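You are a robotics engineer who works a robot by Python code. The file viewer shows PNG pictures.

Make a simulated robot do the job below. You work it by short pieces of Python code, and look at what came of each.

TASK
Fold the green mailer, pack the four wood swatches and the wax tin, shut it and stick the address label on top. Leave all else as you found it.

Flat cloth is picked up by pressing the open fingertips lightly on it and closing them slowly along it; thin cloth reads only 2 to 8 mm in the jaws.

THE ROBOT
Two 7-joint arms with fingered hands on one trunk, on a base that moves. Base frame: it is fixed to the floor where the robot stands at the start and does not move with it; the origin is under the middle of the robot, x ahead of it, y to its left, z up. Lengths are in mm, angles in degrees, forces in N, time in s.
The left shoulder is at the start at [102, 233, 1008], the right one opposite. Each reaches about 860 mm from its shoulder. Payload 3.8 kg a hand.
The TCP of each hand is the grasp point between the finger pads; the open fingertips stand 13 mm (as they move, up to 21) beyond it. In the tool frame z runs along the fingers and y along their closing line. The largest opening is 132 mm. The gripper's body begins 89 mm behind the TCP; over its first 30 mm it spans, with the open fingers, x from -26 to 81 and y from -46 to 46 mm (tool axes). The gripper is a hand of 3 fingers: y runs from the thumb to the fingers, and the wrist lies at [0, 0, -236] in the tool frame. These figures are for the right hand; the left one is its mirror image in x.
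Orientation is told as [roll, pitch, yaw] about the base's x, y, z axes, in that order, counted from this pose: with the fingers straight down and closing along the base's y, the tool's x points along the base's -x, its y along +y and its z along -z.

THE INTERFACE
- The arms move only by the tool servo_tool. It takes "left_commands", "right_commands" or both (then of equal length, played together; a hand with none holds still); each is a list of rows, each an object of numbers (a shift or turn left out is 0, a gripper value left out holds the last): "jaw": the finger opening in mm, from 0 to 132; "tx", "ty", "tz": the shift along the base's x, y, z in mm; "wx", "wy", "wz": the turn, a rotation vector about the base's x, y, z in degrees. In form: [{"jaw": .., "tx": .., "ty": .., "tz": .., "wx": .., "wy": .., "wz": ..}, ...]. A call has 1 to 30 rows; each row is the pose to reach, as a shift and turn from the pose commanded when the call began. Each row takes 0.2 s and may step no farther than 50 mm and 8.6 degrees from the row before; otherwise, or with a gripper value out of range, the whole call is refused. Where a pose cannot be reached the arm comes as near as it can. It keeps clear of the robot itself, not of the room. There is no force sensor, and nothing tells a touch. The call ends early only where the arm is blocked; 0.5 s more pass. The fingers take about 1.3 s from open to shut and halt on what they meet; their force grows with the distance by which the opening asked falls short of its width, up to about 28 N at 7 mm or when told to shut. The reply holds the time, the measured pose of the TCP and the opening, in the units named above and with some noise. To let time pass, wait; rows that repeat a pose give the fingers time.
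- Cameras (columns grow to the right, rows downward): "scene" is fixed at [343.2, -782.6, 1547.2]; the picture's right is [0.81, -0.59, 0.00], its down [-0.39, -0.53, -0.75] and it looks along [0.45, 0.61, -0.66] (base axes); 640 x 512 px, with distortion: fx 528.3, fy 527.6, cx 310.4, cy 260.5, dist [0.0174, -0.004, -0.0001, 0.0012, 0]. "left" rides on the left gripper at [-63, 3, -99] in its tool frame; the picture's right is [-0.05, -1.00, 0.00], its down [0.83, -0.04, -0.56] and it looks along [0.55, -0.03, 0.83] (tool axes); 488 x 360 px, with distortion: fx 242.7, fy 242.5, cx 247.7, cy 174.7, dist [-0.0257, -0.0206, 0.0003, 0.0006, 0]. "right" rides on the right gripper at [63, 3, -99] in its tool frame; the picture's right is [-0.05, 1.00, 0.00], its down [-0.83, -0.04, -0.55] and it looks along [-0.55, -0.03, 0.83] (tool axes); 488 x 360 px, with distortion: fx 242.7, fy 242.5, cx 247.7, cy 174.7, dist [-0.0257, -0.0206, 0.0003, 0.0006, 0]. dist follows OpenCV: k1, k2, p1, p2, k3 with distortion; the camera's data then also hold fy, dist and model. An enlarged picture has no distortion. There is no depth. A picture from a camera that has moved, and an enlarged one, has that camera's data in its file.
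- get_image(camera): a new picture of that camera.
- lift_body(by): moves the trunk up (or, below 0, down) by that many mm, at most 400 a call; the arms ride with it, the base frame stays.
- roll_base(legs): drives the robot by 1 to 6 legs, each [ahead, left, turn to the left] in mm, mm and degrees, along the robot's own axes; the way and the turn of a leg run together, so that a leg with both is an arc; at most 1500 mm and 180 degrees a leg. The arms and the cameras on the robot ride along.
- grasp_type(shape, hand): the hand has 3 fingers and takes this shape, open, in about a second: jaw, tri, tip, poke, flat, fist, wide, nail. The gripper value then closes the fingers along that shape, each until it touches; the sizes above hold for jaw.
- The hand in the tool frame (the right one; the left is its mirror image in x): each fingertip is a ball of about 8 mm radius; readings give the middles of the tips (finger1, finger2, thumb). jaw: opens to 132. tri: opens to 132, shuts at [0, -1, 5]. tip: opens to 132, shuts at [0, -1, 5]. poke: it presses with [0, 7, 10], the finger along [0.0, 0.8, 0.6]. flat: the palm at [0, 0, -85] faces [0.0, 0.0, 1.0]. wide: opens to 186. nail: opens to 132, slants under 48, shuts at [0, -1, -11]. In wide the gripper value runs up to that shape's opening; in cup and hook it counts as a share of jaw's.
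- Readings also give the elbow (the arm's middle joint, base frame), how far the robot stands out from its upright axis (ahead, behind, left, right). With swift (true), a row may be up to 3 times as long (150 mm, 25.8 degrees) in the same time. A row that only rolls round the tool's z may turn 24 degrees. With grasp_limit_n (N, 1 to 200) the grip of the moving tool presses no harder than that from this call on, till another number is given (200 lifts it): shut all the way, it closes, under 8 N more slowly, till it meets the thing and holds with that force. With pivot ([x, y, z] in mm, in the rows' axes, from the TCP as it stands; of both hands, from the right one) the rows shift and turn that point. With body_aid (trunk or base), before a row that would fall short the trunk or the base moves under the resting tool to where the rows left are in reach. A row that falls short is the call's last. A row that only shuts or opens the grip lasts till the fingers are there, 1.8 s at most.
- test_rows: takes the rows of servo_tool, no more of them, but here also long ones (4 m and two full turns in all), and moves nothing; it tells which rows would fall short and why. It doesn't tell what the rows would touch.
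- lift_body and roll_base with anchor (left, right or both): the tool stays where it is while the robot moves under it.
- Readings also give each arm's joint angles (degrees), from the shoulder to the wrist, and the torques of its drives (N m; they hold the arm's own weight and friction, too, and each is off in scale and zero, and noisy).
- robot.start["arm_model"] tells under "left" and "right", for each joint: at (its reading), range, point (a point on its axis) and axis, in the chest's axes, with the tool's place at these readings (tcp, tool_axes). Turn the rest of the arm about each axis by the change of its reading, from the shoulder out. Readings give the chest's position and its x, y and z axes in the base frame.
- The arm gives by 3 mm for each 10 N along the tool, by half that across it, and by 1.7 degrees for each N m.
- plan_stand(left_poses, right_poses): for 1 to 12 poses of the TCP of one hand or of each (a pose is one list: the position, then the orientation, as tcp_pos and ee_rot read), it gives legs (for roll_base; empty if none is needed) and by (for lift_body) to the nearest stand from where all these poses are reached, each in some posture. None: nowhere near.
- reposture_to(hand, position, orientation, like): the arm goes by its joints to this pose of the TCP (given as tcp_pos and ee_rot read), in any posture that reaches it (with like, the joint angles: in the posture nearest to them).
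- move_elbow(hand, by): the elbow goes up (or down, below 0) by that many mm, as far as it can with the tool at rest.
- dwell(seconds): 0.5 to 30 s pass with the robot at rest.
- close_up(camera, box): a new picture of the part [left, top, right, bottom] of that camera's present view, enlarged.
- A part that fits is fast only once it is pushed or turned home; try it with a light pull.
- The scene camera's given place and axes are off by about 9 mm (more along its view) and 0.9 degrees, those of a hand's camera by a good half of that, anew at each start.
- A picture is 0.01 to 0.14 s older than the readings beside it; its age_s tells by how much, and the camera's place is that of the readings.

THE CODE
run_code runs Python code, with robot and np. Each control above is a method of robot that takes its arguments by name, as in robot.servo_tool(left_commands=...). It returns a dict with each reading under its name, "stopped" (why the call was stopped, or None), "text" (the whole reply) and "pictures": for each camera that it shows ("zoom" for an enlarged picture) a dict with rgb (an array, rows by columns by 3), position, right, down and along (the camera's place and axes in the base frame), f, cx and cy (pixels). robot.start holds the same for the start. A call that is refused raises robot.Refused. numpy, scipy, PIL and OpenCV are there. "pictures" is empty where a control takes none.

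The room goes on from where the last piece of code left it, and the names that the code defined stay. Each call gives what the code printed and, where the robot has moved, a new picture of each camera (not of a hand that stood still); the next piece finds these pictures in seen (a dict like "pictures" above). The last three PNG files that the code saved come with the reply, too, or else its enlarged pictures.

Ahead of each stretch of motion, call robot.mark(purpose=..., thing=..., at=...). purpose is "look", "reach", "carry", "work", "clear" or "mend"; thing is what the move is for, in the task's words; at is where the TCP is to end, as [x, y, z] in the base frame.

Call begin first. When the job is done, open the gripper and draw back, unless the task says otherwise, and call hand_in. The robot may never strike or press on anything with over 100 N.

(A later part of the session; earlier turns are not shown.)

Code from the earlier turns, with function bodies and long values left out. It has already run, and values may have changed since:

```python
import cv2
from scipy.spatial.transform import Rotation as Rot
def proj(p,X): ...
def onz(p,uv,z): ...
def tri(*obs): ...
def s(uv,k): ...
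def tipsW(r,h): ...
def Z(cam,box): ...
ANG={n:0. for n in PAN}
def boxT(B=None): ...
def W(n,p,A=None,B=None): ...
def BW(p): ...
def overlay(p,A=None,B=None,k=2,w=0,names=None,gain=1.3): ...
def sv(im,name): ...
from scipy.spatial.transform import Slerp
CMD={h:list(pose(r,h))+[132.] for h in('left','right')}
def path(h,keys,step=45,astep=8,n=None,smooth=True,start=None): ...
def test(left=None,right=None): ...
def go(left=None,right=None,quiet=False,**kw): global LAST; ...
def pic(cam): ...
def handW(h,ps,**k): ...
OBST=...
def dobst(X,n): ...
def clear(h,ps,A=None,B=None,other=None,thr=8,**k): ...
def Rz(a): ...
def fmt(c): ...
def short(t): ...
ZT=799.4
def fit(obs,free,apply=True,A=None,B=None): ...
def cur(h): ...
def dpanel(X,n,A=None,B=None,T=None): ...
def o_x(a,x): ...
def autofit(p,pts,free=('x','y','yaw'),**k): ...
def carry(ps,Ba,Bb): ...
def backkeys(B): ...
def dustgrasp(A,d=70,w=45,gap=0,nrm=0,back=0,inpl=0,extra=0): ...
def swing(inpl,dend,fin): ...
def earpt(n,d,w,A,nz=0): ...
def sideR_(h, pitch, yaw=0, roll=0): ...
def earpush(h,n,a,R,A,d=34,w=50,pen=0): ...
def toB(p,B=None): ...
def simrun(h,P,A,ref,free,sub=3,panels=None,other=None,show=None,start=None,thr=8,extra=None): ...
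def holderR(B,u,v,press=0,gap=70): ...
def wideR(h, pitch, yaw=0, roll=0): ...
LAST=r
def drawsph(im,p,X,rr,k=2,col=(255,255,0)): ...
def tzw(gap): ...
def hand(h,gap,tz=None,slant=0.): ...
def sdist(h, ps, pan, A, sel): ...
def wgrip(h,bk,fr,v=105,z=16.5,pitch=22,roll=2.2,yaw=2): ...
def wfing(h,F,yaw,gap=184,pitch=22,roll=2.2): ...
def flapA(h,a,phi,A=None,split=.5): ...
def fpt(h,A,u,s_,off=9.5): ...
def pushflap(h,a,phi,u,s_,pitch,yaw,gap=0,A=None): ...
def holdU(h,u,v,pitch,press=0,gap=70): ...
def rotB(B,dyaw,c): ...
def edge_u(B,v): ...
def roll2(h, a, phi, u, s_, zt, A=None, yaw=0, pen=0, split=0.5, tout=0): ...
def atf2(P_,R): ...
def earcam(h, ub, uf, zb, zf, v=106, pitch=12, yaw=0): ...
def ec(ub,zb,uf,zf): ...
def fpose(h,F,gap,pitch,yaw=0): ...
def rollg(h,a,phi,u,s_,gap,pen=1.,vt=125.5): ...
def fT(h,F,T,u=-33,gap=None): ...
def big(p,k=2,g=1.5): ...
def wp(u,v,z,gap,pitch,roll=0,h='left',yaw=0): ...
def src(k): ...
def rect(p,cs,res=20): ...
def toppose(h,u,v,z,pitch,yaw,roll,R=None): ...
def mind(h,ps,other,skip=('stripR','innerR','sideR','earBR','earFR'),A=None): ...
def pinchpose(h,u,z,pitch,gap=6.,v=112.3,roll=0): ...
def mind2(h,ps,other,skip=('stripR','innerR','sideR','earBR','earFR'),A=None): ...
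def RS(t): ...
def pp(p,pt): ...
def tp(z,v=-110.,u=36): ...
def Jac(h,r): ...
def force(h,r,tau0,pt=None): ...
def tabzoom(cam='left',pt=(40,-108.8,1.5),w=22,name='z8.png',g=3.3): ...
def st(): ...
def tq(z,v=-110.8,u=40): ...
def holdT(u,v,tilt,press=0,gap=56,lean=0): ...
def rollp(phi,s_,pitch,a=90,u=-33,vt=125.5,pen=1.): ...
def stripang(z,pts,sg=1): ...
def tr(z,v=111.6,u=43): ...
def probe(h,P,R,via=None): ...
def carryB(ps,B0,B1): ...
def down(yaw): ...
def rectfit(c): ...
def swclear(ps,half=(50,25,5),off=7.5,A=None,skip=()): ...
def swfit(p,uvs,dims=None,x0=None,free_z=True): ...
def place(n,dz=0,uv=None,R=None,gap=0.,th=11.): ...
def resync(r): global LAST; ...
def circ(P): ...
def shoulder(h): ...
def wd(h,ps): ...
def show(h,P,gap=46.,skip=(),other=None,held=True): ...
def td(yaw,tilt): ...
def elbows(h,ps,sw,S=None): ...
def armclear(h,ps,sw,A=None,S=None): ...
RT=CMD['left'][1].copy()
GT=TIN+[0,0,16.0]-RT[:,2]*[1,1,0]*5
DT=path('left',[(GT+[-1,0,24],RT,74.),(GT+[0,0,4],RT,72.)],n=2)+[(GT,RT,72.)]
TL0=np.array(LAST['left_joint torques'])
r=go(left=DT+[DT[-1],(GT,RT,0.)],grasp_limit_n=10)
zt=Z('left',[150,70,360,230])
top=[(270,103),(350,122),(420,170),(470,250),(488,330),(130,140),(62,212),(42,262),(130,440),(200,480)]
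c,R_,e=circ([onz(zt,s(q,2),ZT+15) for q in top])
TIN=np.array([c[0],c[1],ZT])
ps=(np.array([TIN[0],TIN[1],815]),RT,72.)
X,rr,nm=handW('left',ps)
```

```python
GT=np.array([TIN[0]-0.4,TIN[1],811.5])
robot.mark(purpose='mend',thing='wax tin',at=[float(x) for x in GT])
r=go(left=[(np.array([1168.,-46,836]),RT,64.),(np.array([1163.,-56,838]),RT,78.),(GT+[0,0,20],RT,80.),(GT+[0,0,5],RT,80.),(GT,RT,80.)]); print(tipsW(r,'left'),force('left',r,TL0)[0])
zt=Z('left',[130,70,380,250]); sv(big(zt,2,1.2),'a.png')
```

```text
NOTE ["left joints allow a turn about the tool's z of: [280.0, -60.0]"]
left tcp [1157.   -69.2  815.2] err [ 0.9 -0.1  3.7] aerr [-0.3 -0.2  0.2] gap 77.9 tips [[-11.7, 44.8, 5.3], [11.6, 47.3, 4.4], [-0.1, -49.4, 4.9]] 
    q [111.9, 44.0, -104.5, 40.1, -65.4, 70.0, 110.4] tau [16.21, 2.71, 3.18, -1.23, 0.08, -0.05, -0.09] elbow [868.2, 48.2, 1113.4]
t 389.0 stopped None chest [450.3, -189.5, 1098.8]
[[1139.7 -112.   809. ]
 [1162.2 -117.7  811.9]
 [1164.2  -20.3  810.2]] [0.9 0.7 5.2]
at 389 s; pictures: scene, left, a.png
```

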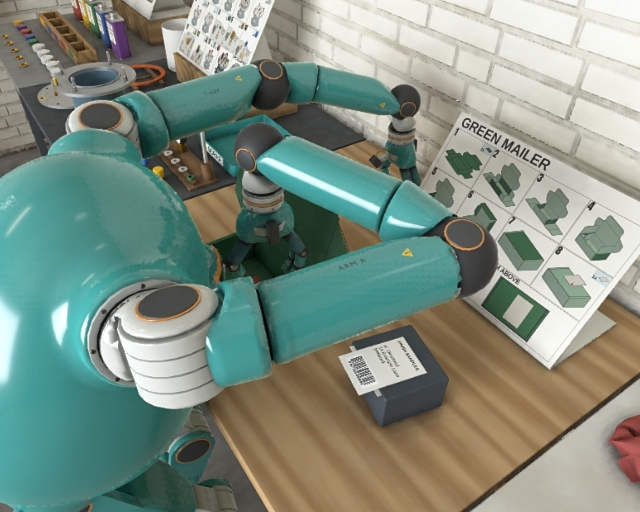

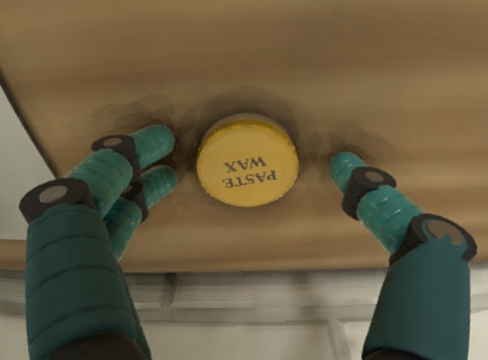

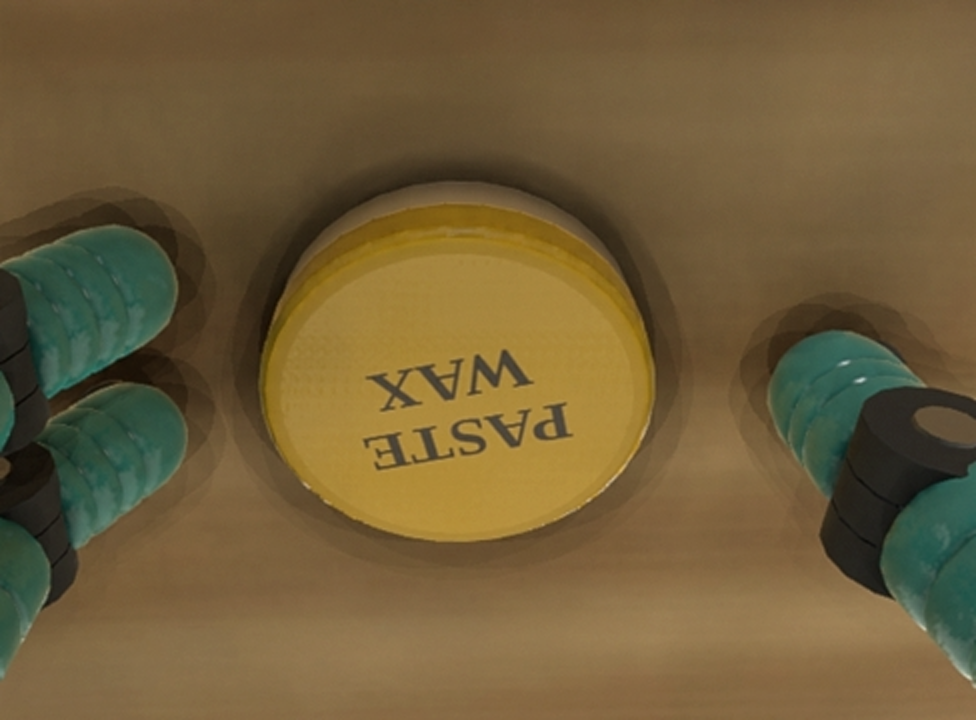

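```python
GT2=GT+[-0.8,0,1.3]
r=go(left=[(GT2,RT,64.),(GT2,RT,54.),(GT2,RT,45.)],grasp_limit_n=10); print(tipsW(r,'left'),force('left',r,TL0)[0])
zt=Z('left',[130,70,380,250]); sv(big(zt,2,1.2),'a.png')
```

```text
NOTE ["left joints allow a turn about the tool's z of: [280.0, -60.0]"]
left tcp [1154.6  -70.6  813.6] err [-0.7 -1.5  0.8] aerr [-0.3 -0.1  0.1] gap 46.4 tips [[-12.6, 33.1, 3.7], [12.0, 32.6, 4.8], [0.1, -28.8, 4.1]] 
    q [112.0, 44.1, -104.5, 40.7, -65.5, 70.0, 110.8] tau [17.19, 4.61, 2.87, -1.78, -0.3, 0.08, 0.0] elbow [870.2, 45.8, 1118.3]
t 391.1 stopped None chest [450.4, -189.7, 1098.7]
[[1137.8 -101.7  808.9]
 [1162.2 -104.6  809.9]
 [1159.1  -42.2  809.5]] [ 1.6 -1.6  2.4]
at 391 s; pictures: scene, left, a.png
```

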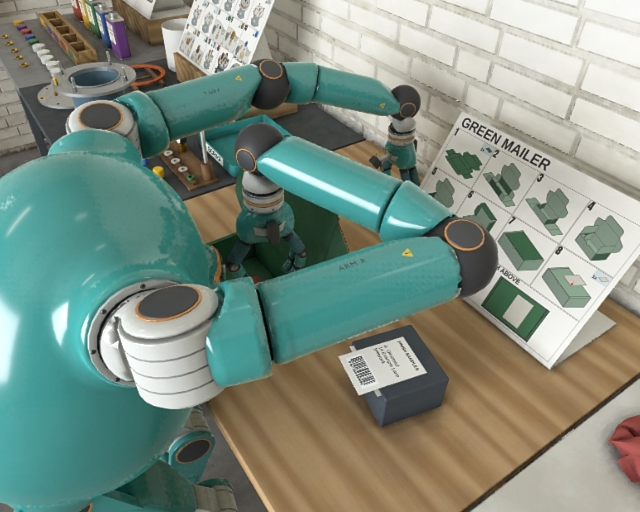

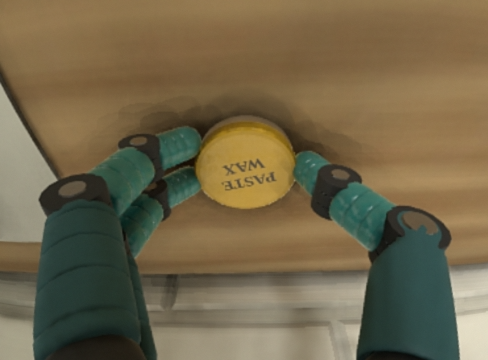

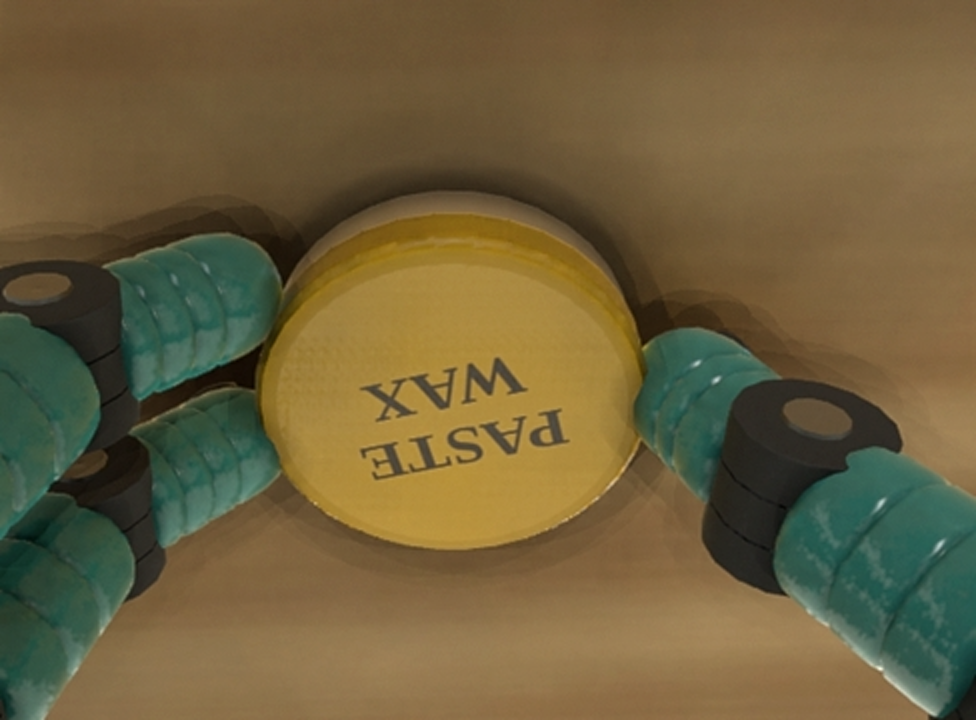

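```python
up=np.array([1150.,-62.,915.])
robot.mark(purpose='carry',thing='wax tin',at=[686,-88,817])
r=go(left=[(GT2,RT,41.),(GT2+[0,0,8],RT,41.),(GT2+[-1,1,40],RT,41.),(GT2+[-3,4,75],RT,41.),(up,RT,41.)],grasp_limit_n=10)
B0=np.array([419.,-181.,0])
for f in (0.25,0.5,0.75,1.0):
    t=12*f; Bp=B0+Rz(-12+t/2)@np.array([-301.6*f,0,0]); T=lambda X: Bp+Rz(t)@(np.array(X)-B0)
    o=[]
    for h,g in(('left',46.),('right',60.)):
        ps=(T(CMD[h][0]),Rz(t)@CMD[h][1],g); E=T(LAST[h+'_elbow']); S=T(shoulder(h)); Wr=ps[0]-236*ps[1][:,2]
        X=np.vstack([np.linspace(E,Wr,14),np.linspace(S,E,10)]); rr=np.r_[np.linspace(55,42,14),np.full(10,58)]
        o.append((h,ps[0].round().tolist(),mind2(h,ps,None,skip=())[:1],fmt(clear(h,ps)),min([(round(float((dpanel(X,n,None,None)-rr).min())),n) for n in ('lid','tuck','dustL','dustR')]+[(round(float((dobst(X,n)-rr).min())),n) for n in('card','rod')])))
    print(Bp.round(),o)
```

```text
NOTE ["left joints allow a turn about the tool's z of: [280.0, -60.0]"]
left tcp [1149.4  -60.4  917.8] err [-0.6  1.6  2.8] aerr [-0.  -0.   0.1] gap 46.4 tips [[-11.1, 31.6, 3.9], [12.0, 32.6, 4.8], [0.7, -28.8, 2.9]] 
    q [121.6, 50.2, -103.7, 46.3, -65.6, 78.8, 112.4] tau [18.62, 4.31, 4.52, -3.06, -0.03, -0.18, 0.02] elbow [858.5, 65.8, 1175.3]
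t 392.6 stopped None chest [450.8, -189.6, 1098.6]
[ 345. -167.    0.] [('left', [1069.0, -10.0, 915.0], [(156.7, 'tuck/cam')], '', (110, 'tuck')), ('right', [602.0, -212.0, 936.0], [(52.6, 'stripR/f2tip')], '', (160, 'dustR'))]
[ 270. -157.    0.] [('left', [985.0, 37.0, 915.0], [(109.1, 'tuck/cam')], '', (115, 'tuck')), ('right', [530.0, -188.0, 936.0], [(57.2, 'front/f1tip')], '', (188, 'dustR'))]
[ 195. -151.    0.] [('left', [898.0, 80.0, 915.0], [(73.3, 'dustL/cam')], '', (125, 'tuck')), ('right', [456.0, -169.0, 936.0], [(113.7, 'front/f1tip')], '', (217, 'dustR'))]
[ 119. -149.    0.] [('left', [809.0, 119.0, 915.0], [(62.0, 'dustL/f1.7')], '', (150, 'dustL')), ('right', [380.0, -153.0, 936.0], [(184.4, 'front/f1tip')], '', (256, 'dustR'))]
at 393 s; pictures: scene, left
```

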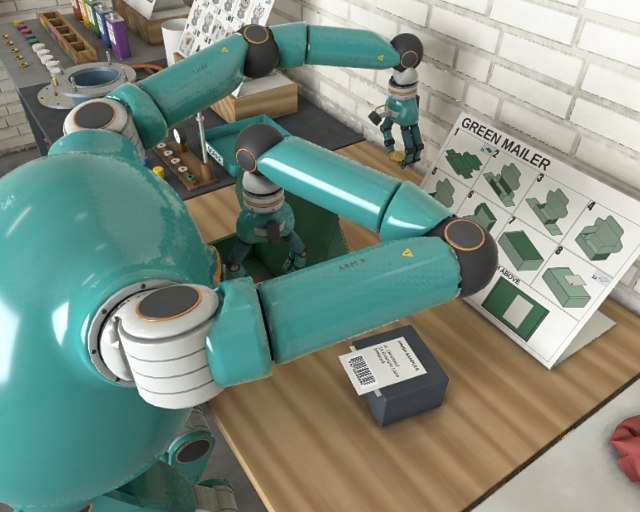

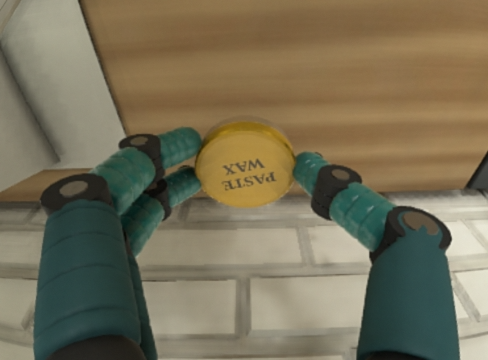

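```python
r=robot.roll_base(legs=[[-301.6,0,12]]); resync(r); CMD['left'][0]=CMD['left'][0]+[0,0,1.0]; print(r['text'])
ps_=pic('scene'); sv(overlay(ps_,k=2,gain=1.2),'a.png')
```

```text
time: 395.0
left_tcp_pos: [810.3, 119.3, 919.0]
left_ee_rot: [-0.2, 4.9, -176.2]
left_finger_gap: 46.4
left_shape: wide
left_fingertips: [[-11.1, 31.6, 3.9], [12.0, 32.6, 4.8], [0.7, -28.8, 2.9]]
left_joint angles: [121.6, 50.1, -103.7, 46.3, -65.6, 78.9, 112.4]
left_joint torques: [18.79, 3.13, 4.16, -1.88, -0.1, -0.29, 0.06]
left_elbow: [500.3, 185.6, 1174.5]
right_tcp_pos: [381.2, -152.1, 935.7]
right_ee_rot: [0.2, -0.2, -92.0]
right_finger_gap: 59.6
right_shape: jaw
right_fingertips: [[11.7, 37.3, 5.1], [-12.2, 38.0, 5.3], [-0.1, -38.7, 3.9]]
right_joint angles: [113.8, 34.9, -62.7, 132.9, 100.8, -96.4, 125.5]
right_joint torques: [12.18, 3.59, 5.14, -0.84, -0.09, 0.06, 0.0]
right_elbow: [520.8, -414.0, 1131.0]
trunk travel left (down, up): [-398.0, 84.0]
robot x, y, heading: [116.1, -146.2, -0.2]
stands out: [722.0, 280.0, 410.0, 336.0]
chest position: [152.2, -149.5, 1098.4]
chest axes: [[0.9129, -0.0017, -0.4081], [0.0018, 1.0, 0.0], [0.4081, -0.0007, 0.9129]]
at 395 s; pictures: scene, right, left, a.png
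```

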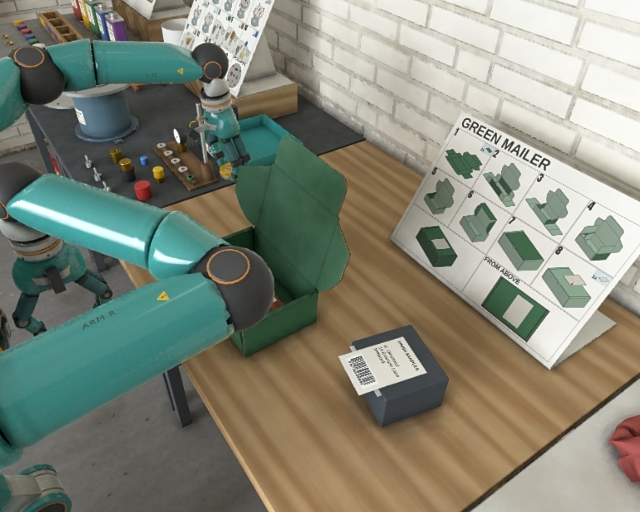

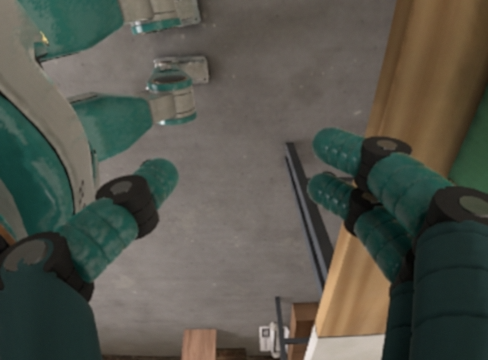

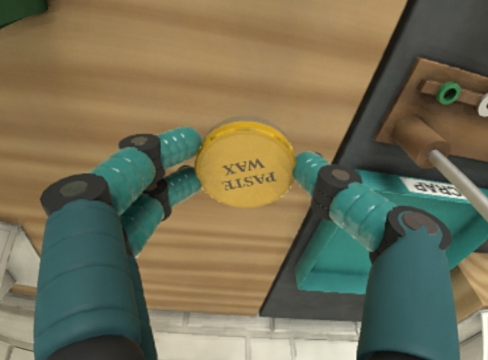

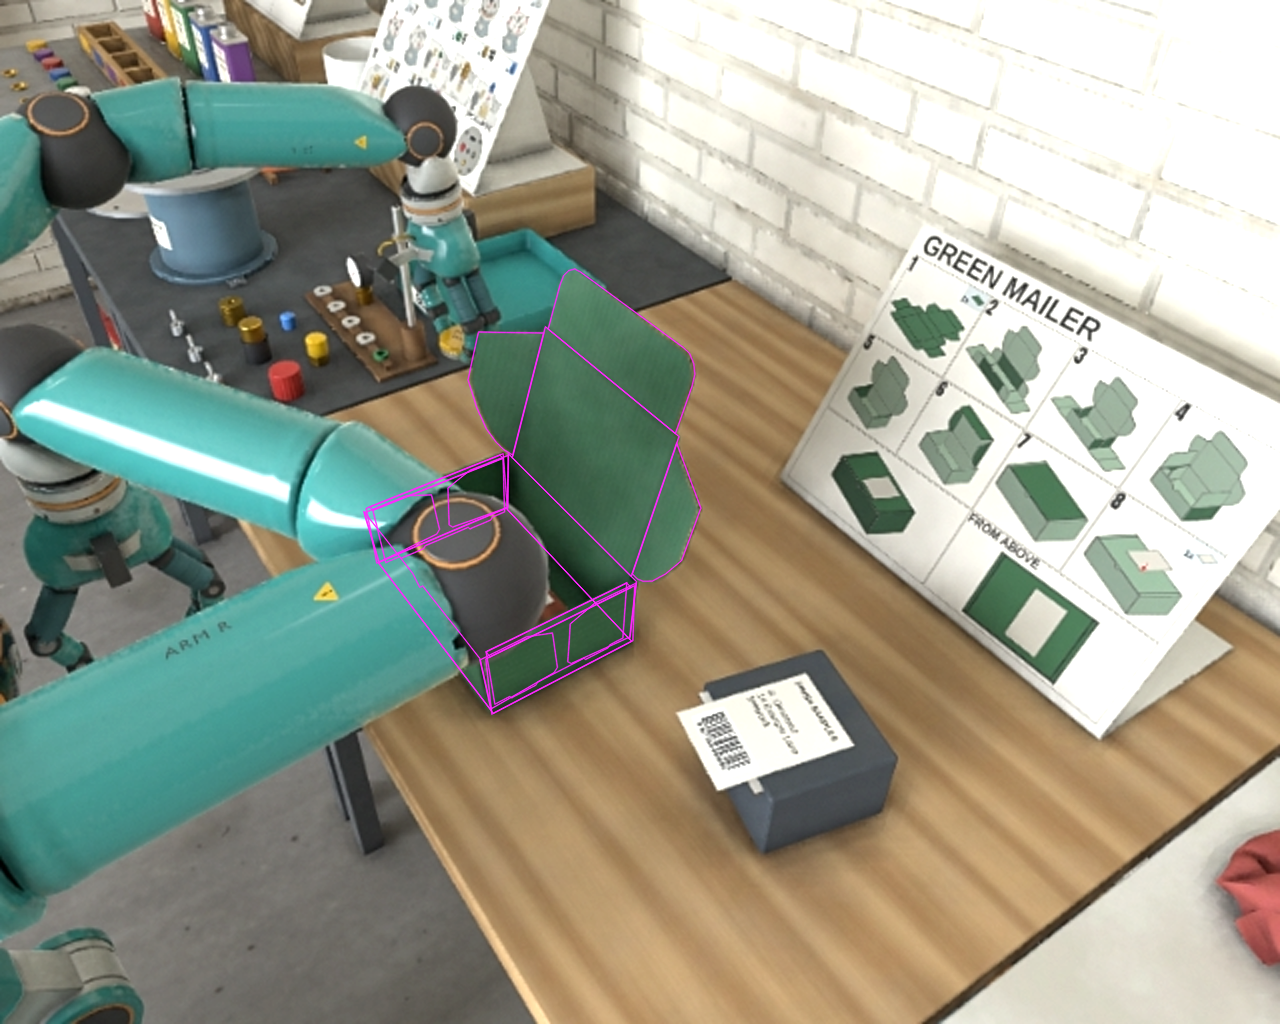

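```python
RB=boxT()[0]
UB,VB,WB=RB[:,0],RB[:,1],RB[:,2]
def AA(**k): a=dict(ANG); a.update(k); return a
def pframe(n,A=None,B=None):
    o=W(n,np.array([0,0,0.]),A,B).reshape(3); return np.stack([W(n,np.array(e,float),A,B).reshape(3)-o for e in np.eye(3)],1)
def tuckpinch(phi,gap,r=42.,v=-80.,back=0.,lag=0.,yaw=10.,A=None):
    A=dict(A or ANG); A['tuck']=phi
    P=W('tuck',np.array([293.5+r,v,0]),A).reshape(3)
    A2=dict(A); A2['tuck']=phi-lag; F=pframe('tuck',A2)
    x=F[:,0]; z=F[:,1]; y=np.cross(z,x); R=np.stack([x,y,z],1)
    R=Rot.from_rotvec(np.radians(-yaw)*WB).as_matrix()@R
    return (P-R[:,2]*(4.5+back),R,gap),A
for phi,lag in((-1,0),(30,0),(60,0),(90,5),(105,10),(115,12)):
    ps,A=tuckpinch(phi,3.,lag=lag,yaw=6); print(phi,ps[0].round(),np.round(ps[1].T,2).tolist(),round(wd('right',ps)),mind2('right',ps,None,skip=('tuck',),A=A))
for b in (70,50,30,15,0):
    ps,A=tuckpinch(-1,36.,back=b,yaw=6); print(b,ps[0].round(),round(wd('right',ps)),mind2('right',ps,None,skip=(),A=A))
RTP=Rz(88.2-183.8)@CMD['left'][1]; pT=BW([3,54,0]); pT[2]=816.2
keys=[((725,92,922),Rz(-35)@CMD['left'][1],41),((674,20,922),Rz(-70)@CMD['left'][1],41),((678,-65,914),Rz(-92)@CMD['left'][1],41),((pT[0],pT[1],888),RTP,41)]
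PT=path('left',keys); show('left',PT,held=False); print(mind2('left',(pT,RTP,47.),None,skip=()),mind2('left',(pT,RTP,62.),None,skip=()))
pre,_=tuckpinch(-1,36.,back=62,yaw=6)
sl=Slerp([0,1],Rot.from_matrix([CMD['right'][1],pre[1]]))
PR=path('right',[((560,-270,985),sl(0.45).as_matrix(),50),((735,-345,1045),sl(0.88).as_matrix(),40),pre],n=len(PT)+2); show('right',PR,held=False,other=PT)
print(short(test(left=PT+[PT[-1]]*2,right=PR)))
```

```text
-1 [ 821. -238. 1052.] [[0.32, -0.04, 0.94], [0.94, -0.13, -0.33], [0.14, 0.99, 0.0]] 599 [(20.3, 'lid/f2.3'), (26.7, 'dustR/f2.3'), (159.3, 'sideR/backbox')]
30 [ 798. -238. 1054.] [[-0.2, 0.03, 0.98], [0.97, -0.13, 0.21], [0.14, 0.99, 0.0]] 577 [(21.4, 'lid/f2.3'), (27.2, 'dustR/backbox'), (153.8, 'stripR/backbox')]
60 [ 779. -237. 1044.] [[-0.66, 0.09, 0.74], [0.74, -0.1, 0.67], [0.14, 0.99, 0.0]] 559 [(21.3, 'lid/f2.1'), (22.1, 'dustR/backbox'), (136.0, 'stripR/th.7')]
90 [ 767. -237. 1026.] [[-0.91, 0.13, 0.39], [0.39, -0.05, 0.92], [0.14, 0.99, 0.0]] 550 [(15.7, 'dustR/body'), (20.2, 'lid/f2.1'), (109.5, 'stripR/th.7')]
105 [ 765. -237. 1015.] [[-0.96, 0.13, 0.23], [0.23, -0.03, 0.97], [0.14, 0.99, 0.0]] 549 [(10.7, 'dustR/body'), (19.2, 'lid/f2.1'), (96.9, 'stripR/th.7')]
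115 [ 765. -237. 1007.] [[-0.99, 0.14, 0.09], [0.09, -0.01, 1.0], [0.14, 0.99, 0.0]] 551 [(6.8, 'dustR/body'), (18.3, 'lid/f2.1'), (89.0, 'stripR/th.7')]
70 [ 811. -308. 1052.] 604 [(45.4, 'dustR/f2tip'), (46.2, 'tuck/f2tip'), (48.5, 'lid/f2tip')]
50 [ 814. -288. 1052.] 602 [(28.9, 'tuck/f2tip'), (35.1, 'lid/f2tip'), (38.7, 'dustR/f2tip')]
30 [ 816. -268. 1052.] 600 [(16.1, 'tuck/f2tip'), (28.2, 'lid/f2tip'), (33.4, 'dustR/f2tip')]
15 [ 818. -253. 1052.] 600 [(13.2, 'tuck/f2.1'), (27.2, 'lid/f2.1'), (32.4, 'dustR/f2.2')]
0 [ 821. -238. 1052.] 599 [(13.2, 'tuck/f2.3'), (27.1, 'lid/f2.3'), (31.9, 'dustR/backbox')]
0 [789. 117. 921.] [ -0.   5. 176.] wd 572  [(54.0, 'dustL/f1.7'), (104.6, 'lid/f2.7')] 
1 [768. 112. 921.] [ -0.   5. 169.] wd 552  [(46.8, 'dustL/f2.7'), (102.9, 'lid/f2.7')] 
2 [750. 105. 922.] [ -0.   5. 161.] wd 534  [(43.6, 'dustL/f2.7'), (105.6, 'lid/f2.7')] 
3 [733.  97. 922.] [ -0.   5. 153.] wd 519  [(49.3, 'dustL/f2.7'), (100.6, 'sideL/f2tip')] 
4 [719.  88. 922.] [ -0.   5. 146.] wd 505  [(57.6, 'dustL/f2.5'), (92.4, 'sideL/f2tip')] 
5 [704.  76. 922.] [ -0.   5. 138.] wd 492  [(65.6, 'dustL/f2.3'), (82.2, 'sideL/f2tip')] 
6 [690.  61. 922.] [ -0.   5. 130.] wd 480  [(70.1, 'dustL/backbox'), (70.1, 'sideL/f2tip')] 
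7 [679.  43. 922.] [ -0.   5. 123.] wd 472  [(57.4, 'sideL/f2tip'), (57.5, 'stripL/f2tip')] 
8 [674.  23. 922.] [ -0.   5. 115.] wd 470  [(45.2, 'stripL/f2tip'), (45.6, 'sideL/f2tip')] 
9 [674.  -1. 921.] [ -0.   5. 107.] wd 476  [(27.8, 'dustL/th.7'), (34.9, 'stripL/f2tip')] 
10 [676. -32. 919.] [ -0.   5. 100.] wd 484  [(28.5, 'dustL/th.7'), (29.5, 'stripL/f1tip')] 
11 [678. -64. 914.] [-0.  5. 92.] wd 496  [(26.9, 'stripL/f1tip'), (27.7, 'innerL/f1tip')] 
12 [689. -96. 888.] [-0.  5. 88.] wd 516  [(32.1, 'lid/th.7'), (34.2, 'innerL/f1tip')] 
[(-0.8, 'base/f1tip'), (12.5, 'back/th.7'), (17.3, 'lid/th.8')] [(-0.8, 'base/f1tip'), (8.0, 'back/th.7'), (12.9, 'lid/th.7')]
0 [ 409. -173.  942.] [ -1.   6. -93.] wd 290  [(159.8, 'front/f2tip'), (174.3, 'earFR/f2tip')] 
1 [ 436. -193.  950.] [ -2.  12. -95.] wd 287  [(137.3, 'front/f2tip'), (146.8, 'earFR/f2tip')] 
2 [ 464. -213.  957.] [ -3.  19. -97.] wd 294  [(117.0, 'front/f2tip'), (122.6, 'earFR/f2tip')] 
3 [ 492. -231.  965.] [ -4.  25. -99.] wd 309  [(100.4, 'front/f2tip'), (103.5, 'earFR/f2tip')] 
4 [ 520. -248.  973.] [  -6.   31. -101.] wd 331  [(89.3, 'front/f2tip'), (91.8, 'earFR/f2tip')] 
5 [ 548. -264.  981.] [  -8.   37. -103.] wd 356  [(87.4, 'front/f2tip'), (88.1, 'stripR/f2tip')] 
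6 [ 576. -279.  990.] [ -11.   43. -107.] wd 385  [(93.6, 'stripR/f2tip'), (94.7, 'sideR/f2tip')] 
7 [ 604. -295. 1001.] [ -15.   49. -111.] wd 415  [(107.0, 'stripR/f2tip'), (107.9, 'sideR/f2tip')] 
8 [ 632. -311. 1013.] [ -20.   55. -116.] wd 446  [(100.8, 'dustR/f1.7'), (122.1, 'stripR/f2tip')] 
9 [ 661. -326. 1024.] [ -26.   60. -123.] wd 477  [(85.3, 'dustR/f1tip'), (119.1, 'lid/f1tip')] 
10 [ 689. -337. 1034.] [ -35.   65. -132.] wd 506  [(65.1, 'dustR/f2tip'), (107.0, 'lid/f1tip')] 
11 [ 718. -344. 1042.] [ -48.   69. -145.] wd 534  [(48.0, 'dustR/f2tip'), (96.3, 'lid/f1tip')] 
12 [ 749. -343. 1047.] [ -63.   71. -160.] wd 560  [(36.8, 'dustR/f2tip'), (84.3, 'lid/f2tip')] 
13 [ 780. -326. 1050.] [ -76.   71. -174.] wd 582  [(36.0, 'dustR/f2tip'), (60.8, 'lid/f2tip')] 
14 [ 812. -300. 1052.] [-90.  71. 172.] wd 603  [(39.0, 'tuck/f2tip'), (42.7, 'dustR/f2tip')] 
every row is in reach
at 395 s; pictures: scene
```

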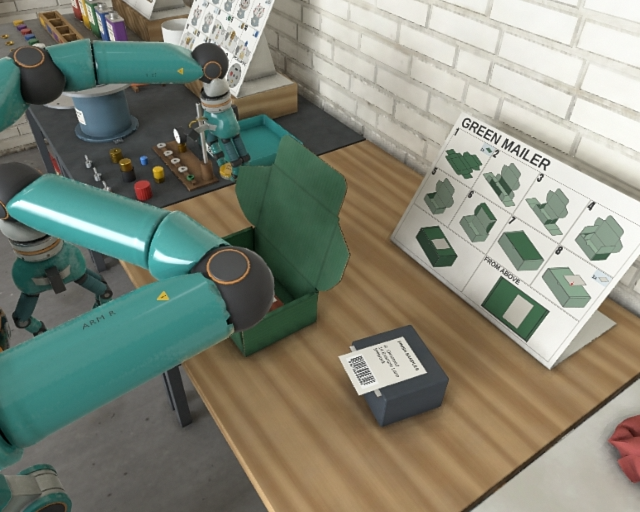

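```python
roll=[tuckpinch(phi,3.,lag=lag,yaw=6)[0] for phi,lag in((-1,0),(30,0),(60,0),(90,5),(105,10),(115,12))]
t=short(test(right=PR+roll)); print(t)
if 'every row' in t:
    robot.mark(purpose='carry',thing='wax tin',at=[float(x) for x in pT])
    r=go(left=PT+[PT[-1]]*2,right=PR)
    pl_=pic('left'); sv(overlay(pl_,k=2,gain=1.5),'a.png'); pr_=pic('right'); sv(overlay(pr_,k=2,gain=1.3),'b.png')
```

```text
every row is in reach
NOTE ["left joints allow a turn about the tool's z of: [230.0, -140.0]", "right joints allow a turn about the tool's z of: [150.0, -200.0]"]
left tcp [688.6 -94.2 885.3] err [-0.6  1.4 -2.7] aerr [-0.2 -0.1  0.2] gap 45.1 tips [[-12.2, 32.7, 4.8], [12.0, 32.6, 4.8], [0.5, -29.3, 4.1]] 
    q [122.2, 45.4, -94.5, 79.7, -71.2, 73.5, 55.3] tau [17.82, 3.59, 6.43, -1.65, -0.02, -0.17, 0.11] elbow [509.6, 157.3, 1173.9]
right tcp [ 812.4 -301.3 1049.9] err [ 0.3 -1.5 -2.2] aerr [0.3 0.1 0.1] gap 37.9 tips [[11.7, 25.5, 4.7], [-12.0, 25.5, 5.1], [0.3, -26.9, 4.7]] 
    q [86.7, 43.9, -21.3, 37.8, 136.3, -82.2, 28.1] tau [18.04, 7.31, 3.48, 3.82, 0.8, 0.19, -0.03] elbow [485.9, -511.4, 1021.1]
t 399.2 stopped None chest [151.9, -149.9, 1097.6]
at 399 s; pictures: scene, right, left, a.png, b.png
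```

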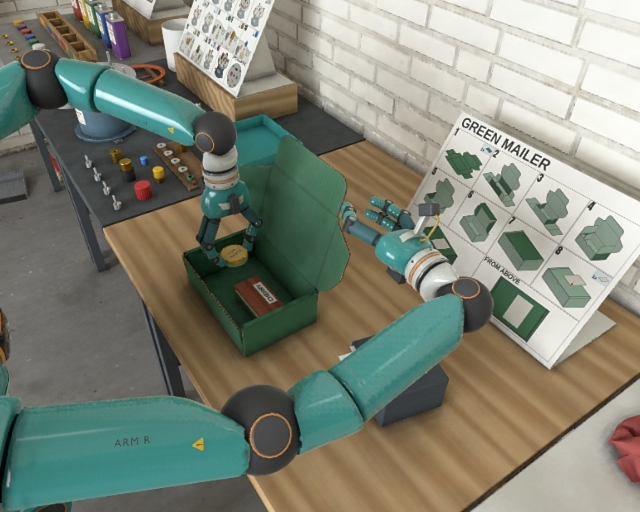

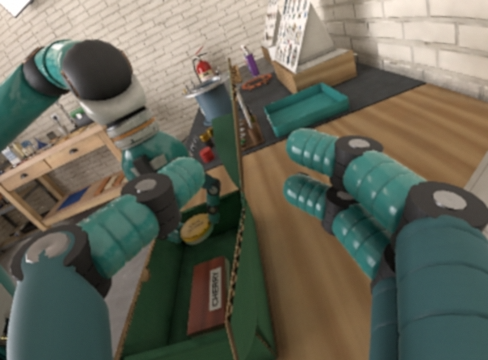

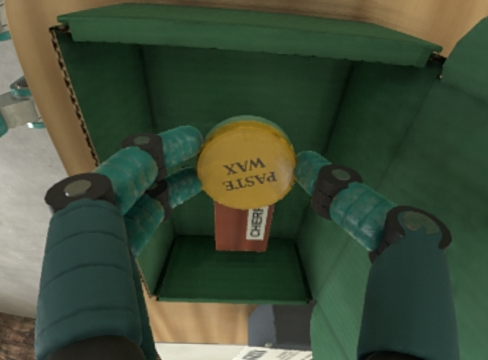

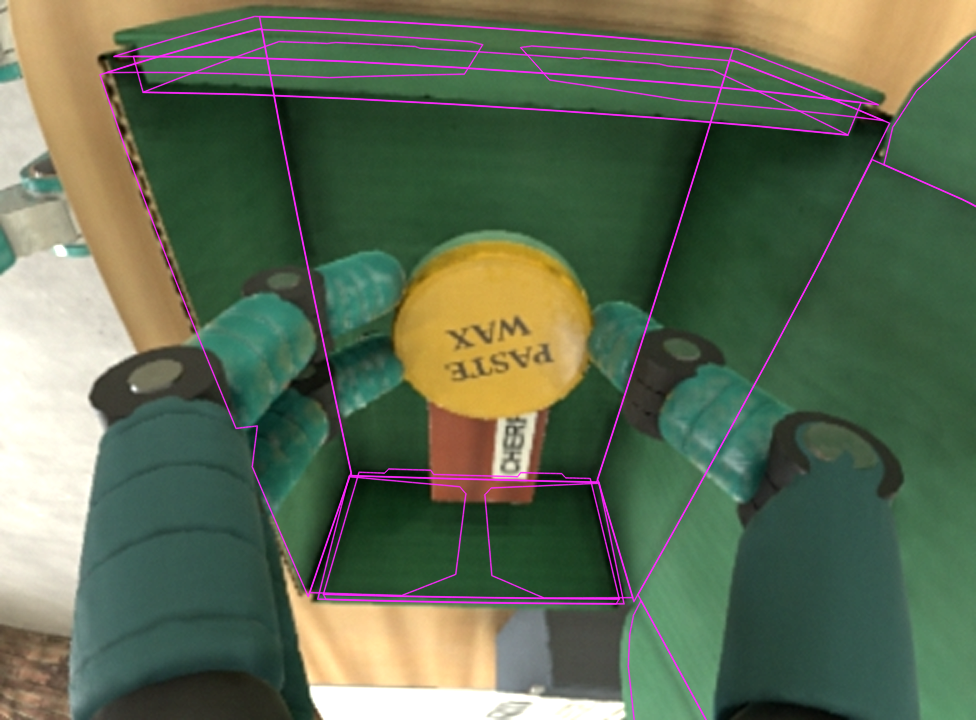

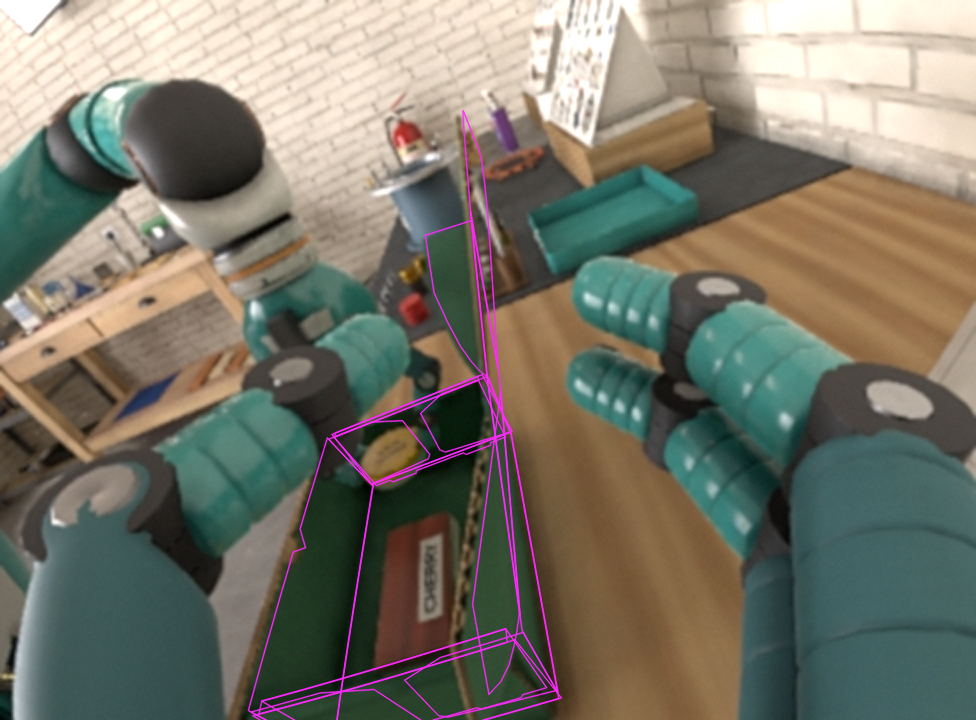

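```python
pT=np.array([689.2,-96.5,818.3]); TL0=np.array(LAST['left_joint torques'])
r=go(left=[(pT+[0,0,36],RTP,41.),(pT+[0,0,8],RTP,41.),(pT+[0,0,1],RTP,41.),(pT,RTP,41.)]); print(force('left',r,TL0)[0])
z1=Z('right',[170,40,330,360]); sv(overlay(z1,k=2,gain=1.4,names=['lid','tuck','dustR','dustL']),'a.png')
zs=Z('scene',[175,125,385,365]); sv(overlay(zs,k=2,gain=1.3),'b.png')
```

```text
NOTE ["left joints allow a turn about the tool's z of: [220.0, -120.0]"]
left tcp [687.1 -94.5 818.2] err [-2.1  2.  -0.1] aerr [-0.1  0.   0.1] gap 45.7 tips [[-12.2, 32.7, 4.8], [11.5, 31.8, 5.5], [0.5, -29.3, 4.1]] 
    q [116.3, 42.6, -96.4, 78.5, -75.3, 67.9, 55.8] tau [14.51, 2.73, 4.62, -1.37, -0.17, -0.39, -0.06] elbow [511.5, 150.2, 1139.6]
t 400.1 stopped None chest [150.9, -150.1, 1097.6]
[-1.   0.5  6.9]
at 400 s; pictures: scene, left, a.png, b.png
```

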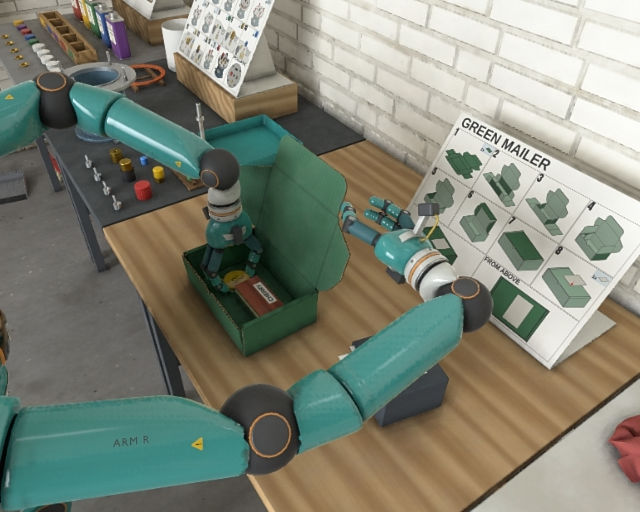

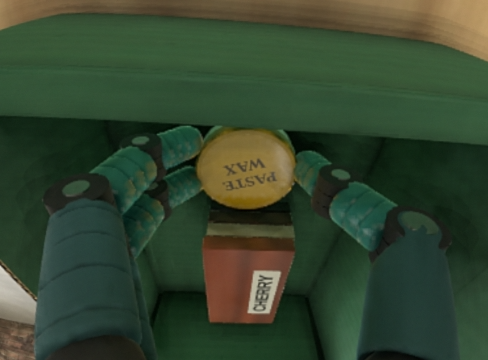

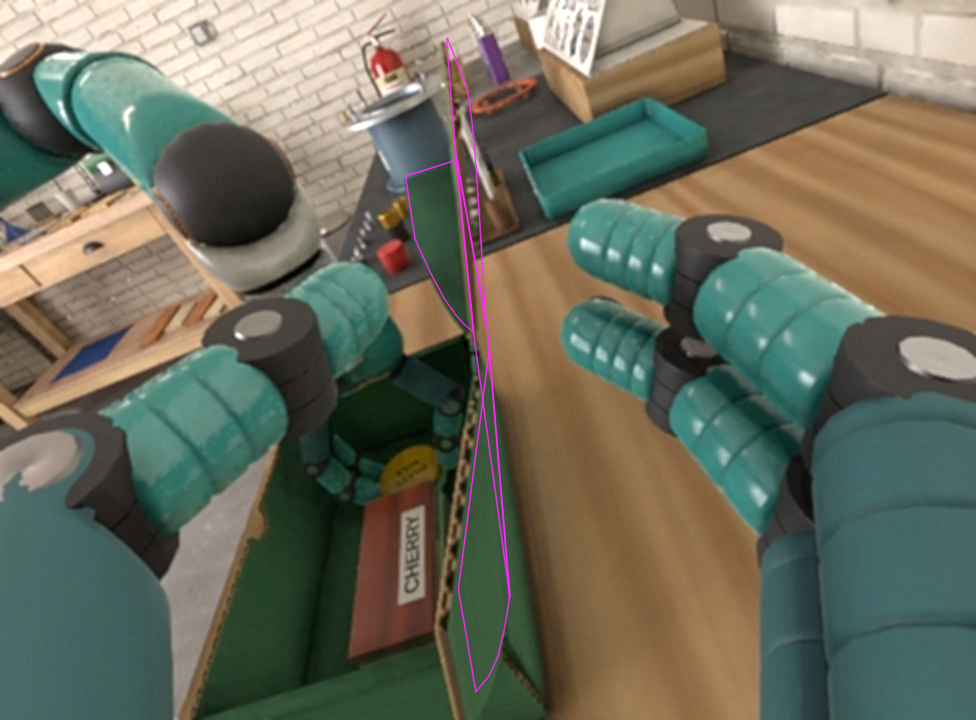

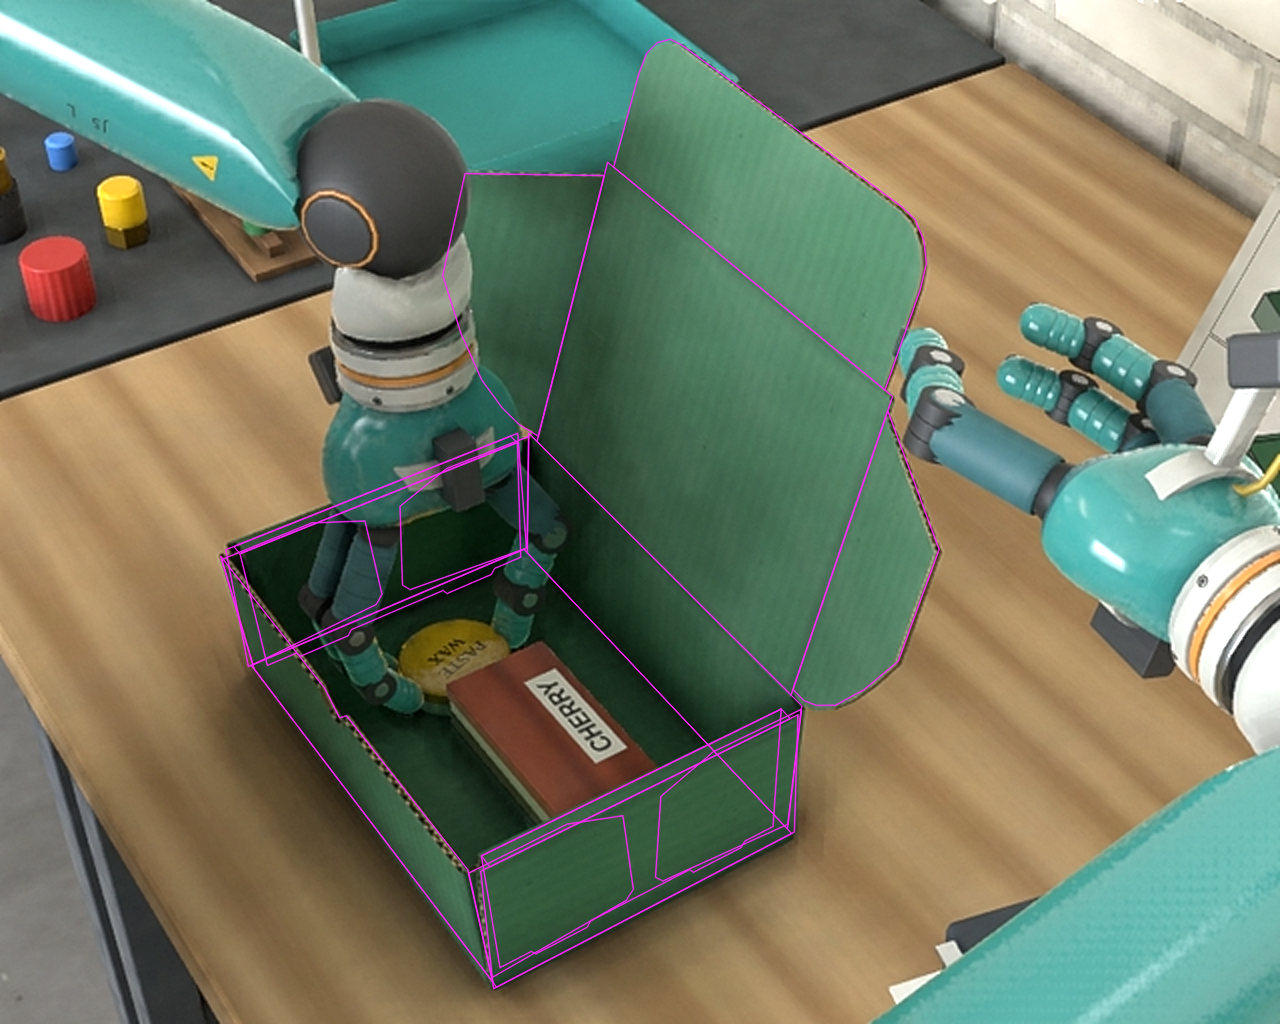

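```python
obs=[('dustR',(264,-168,0),zs,s((939,551),2)),('dustR',(212,-168,0),zs,s((900,662),2)),('lid',(293.5,-104.5,0),zs,s((893,396),2)),('dustL',(264,168,0),zs,s((465,173),2)),('lid',(293.5,104.5,0),zs,s((609,163),2)),
('dustR',(264,-168,0),z1,s((439,628),2)),('dustL',(264,168,0),z1,s((406,175),2)),('lid',(293.5,-104.5,0),z1,s((478,385),2))]
fit(obs,['lid','dustR','dustL'],apply=False)
print(tri((zs,s((939,551),2)),(z1,s((439,628),2))),W('dustR',np.array([264,-168,0.])))
```

```text
{'lid': -13.0, 'dustR': 13.2, 'dustL': 34.5} res mm [ 0.6  0.8  1.5  0.4  2.2  9.9  0.4 15.9]
(array([ 776.4, -326. ,  993.2]), [2.2, 2.2]) [ 780.9 -318.8  989.2]
at 400 s; pictures: none, as the robot has not moved
```

```python
def marktips(p,hs,k=2,g=1.3,r=None):
    im=big(p,k,g)
    for h in hs:
        for t in tipsW(r or LAST,h):
            q=(proj(p,t)[0]+.5)*k-.5; d=(t-p['position'])@p['along']
            if d>10: cv2.circle(im,(int(q[0]*8),int(q[1]*8)),int(8*8*k*p['f']/d),(255,0,255),1,cv2.LINE_AA,3)
    return im
zs2=Z('scene',[315,170,415,250]); sv(marktips(zs2,['right']),'a.png')
sv(marktips(z1,['right','left']),'b.png')
```

```text
at 400 s; pictures: a.png, b.png
```

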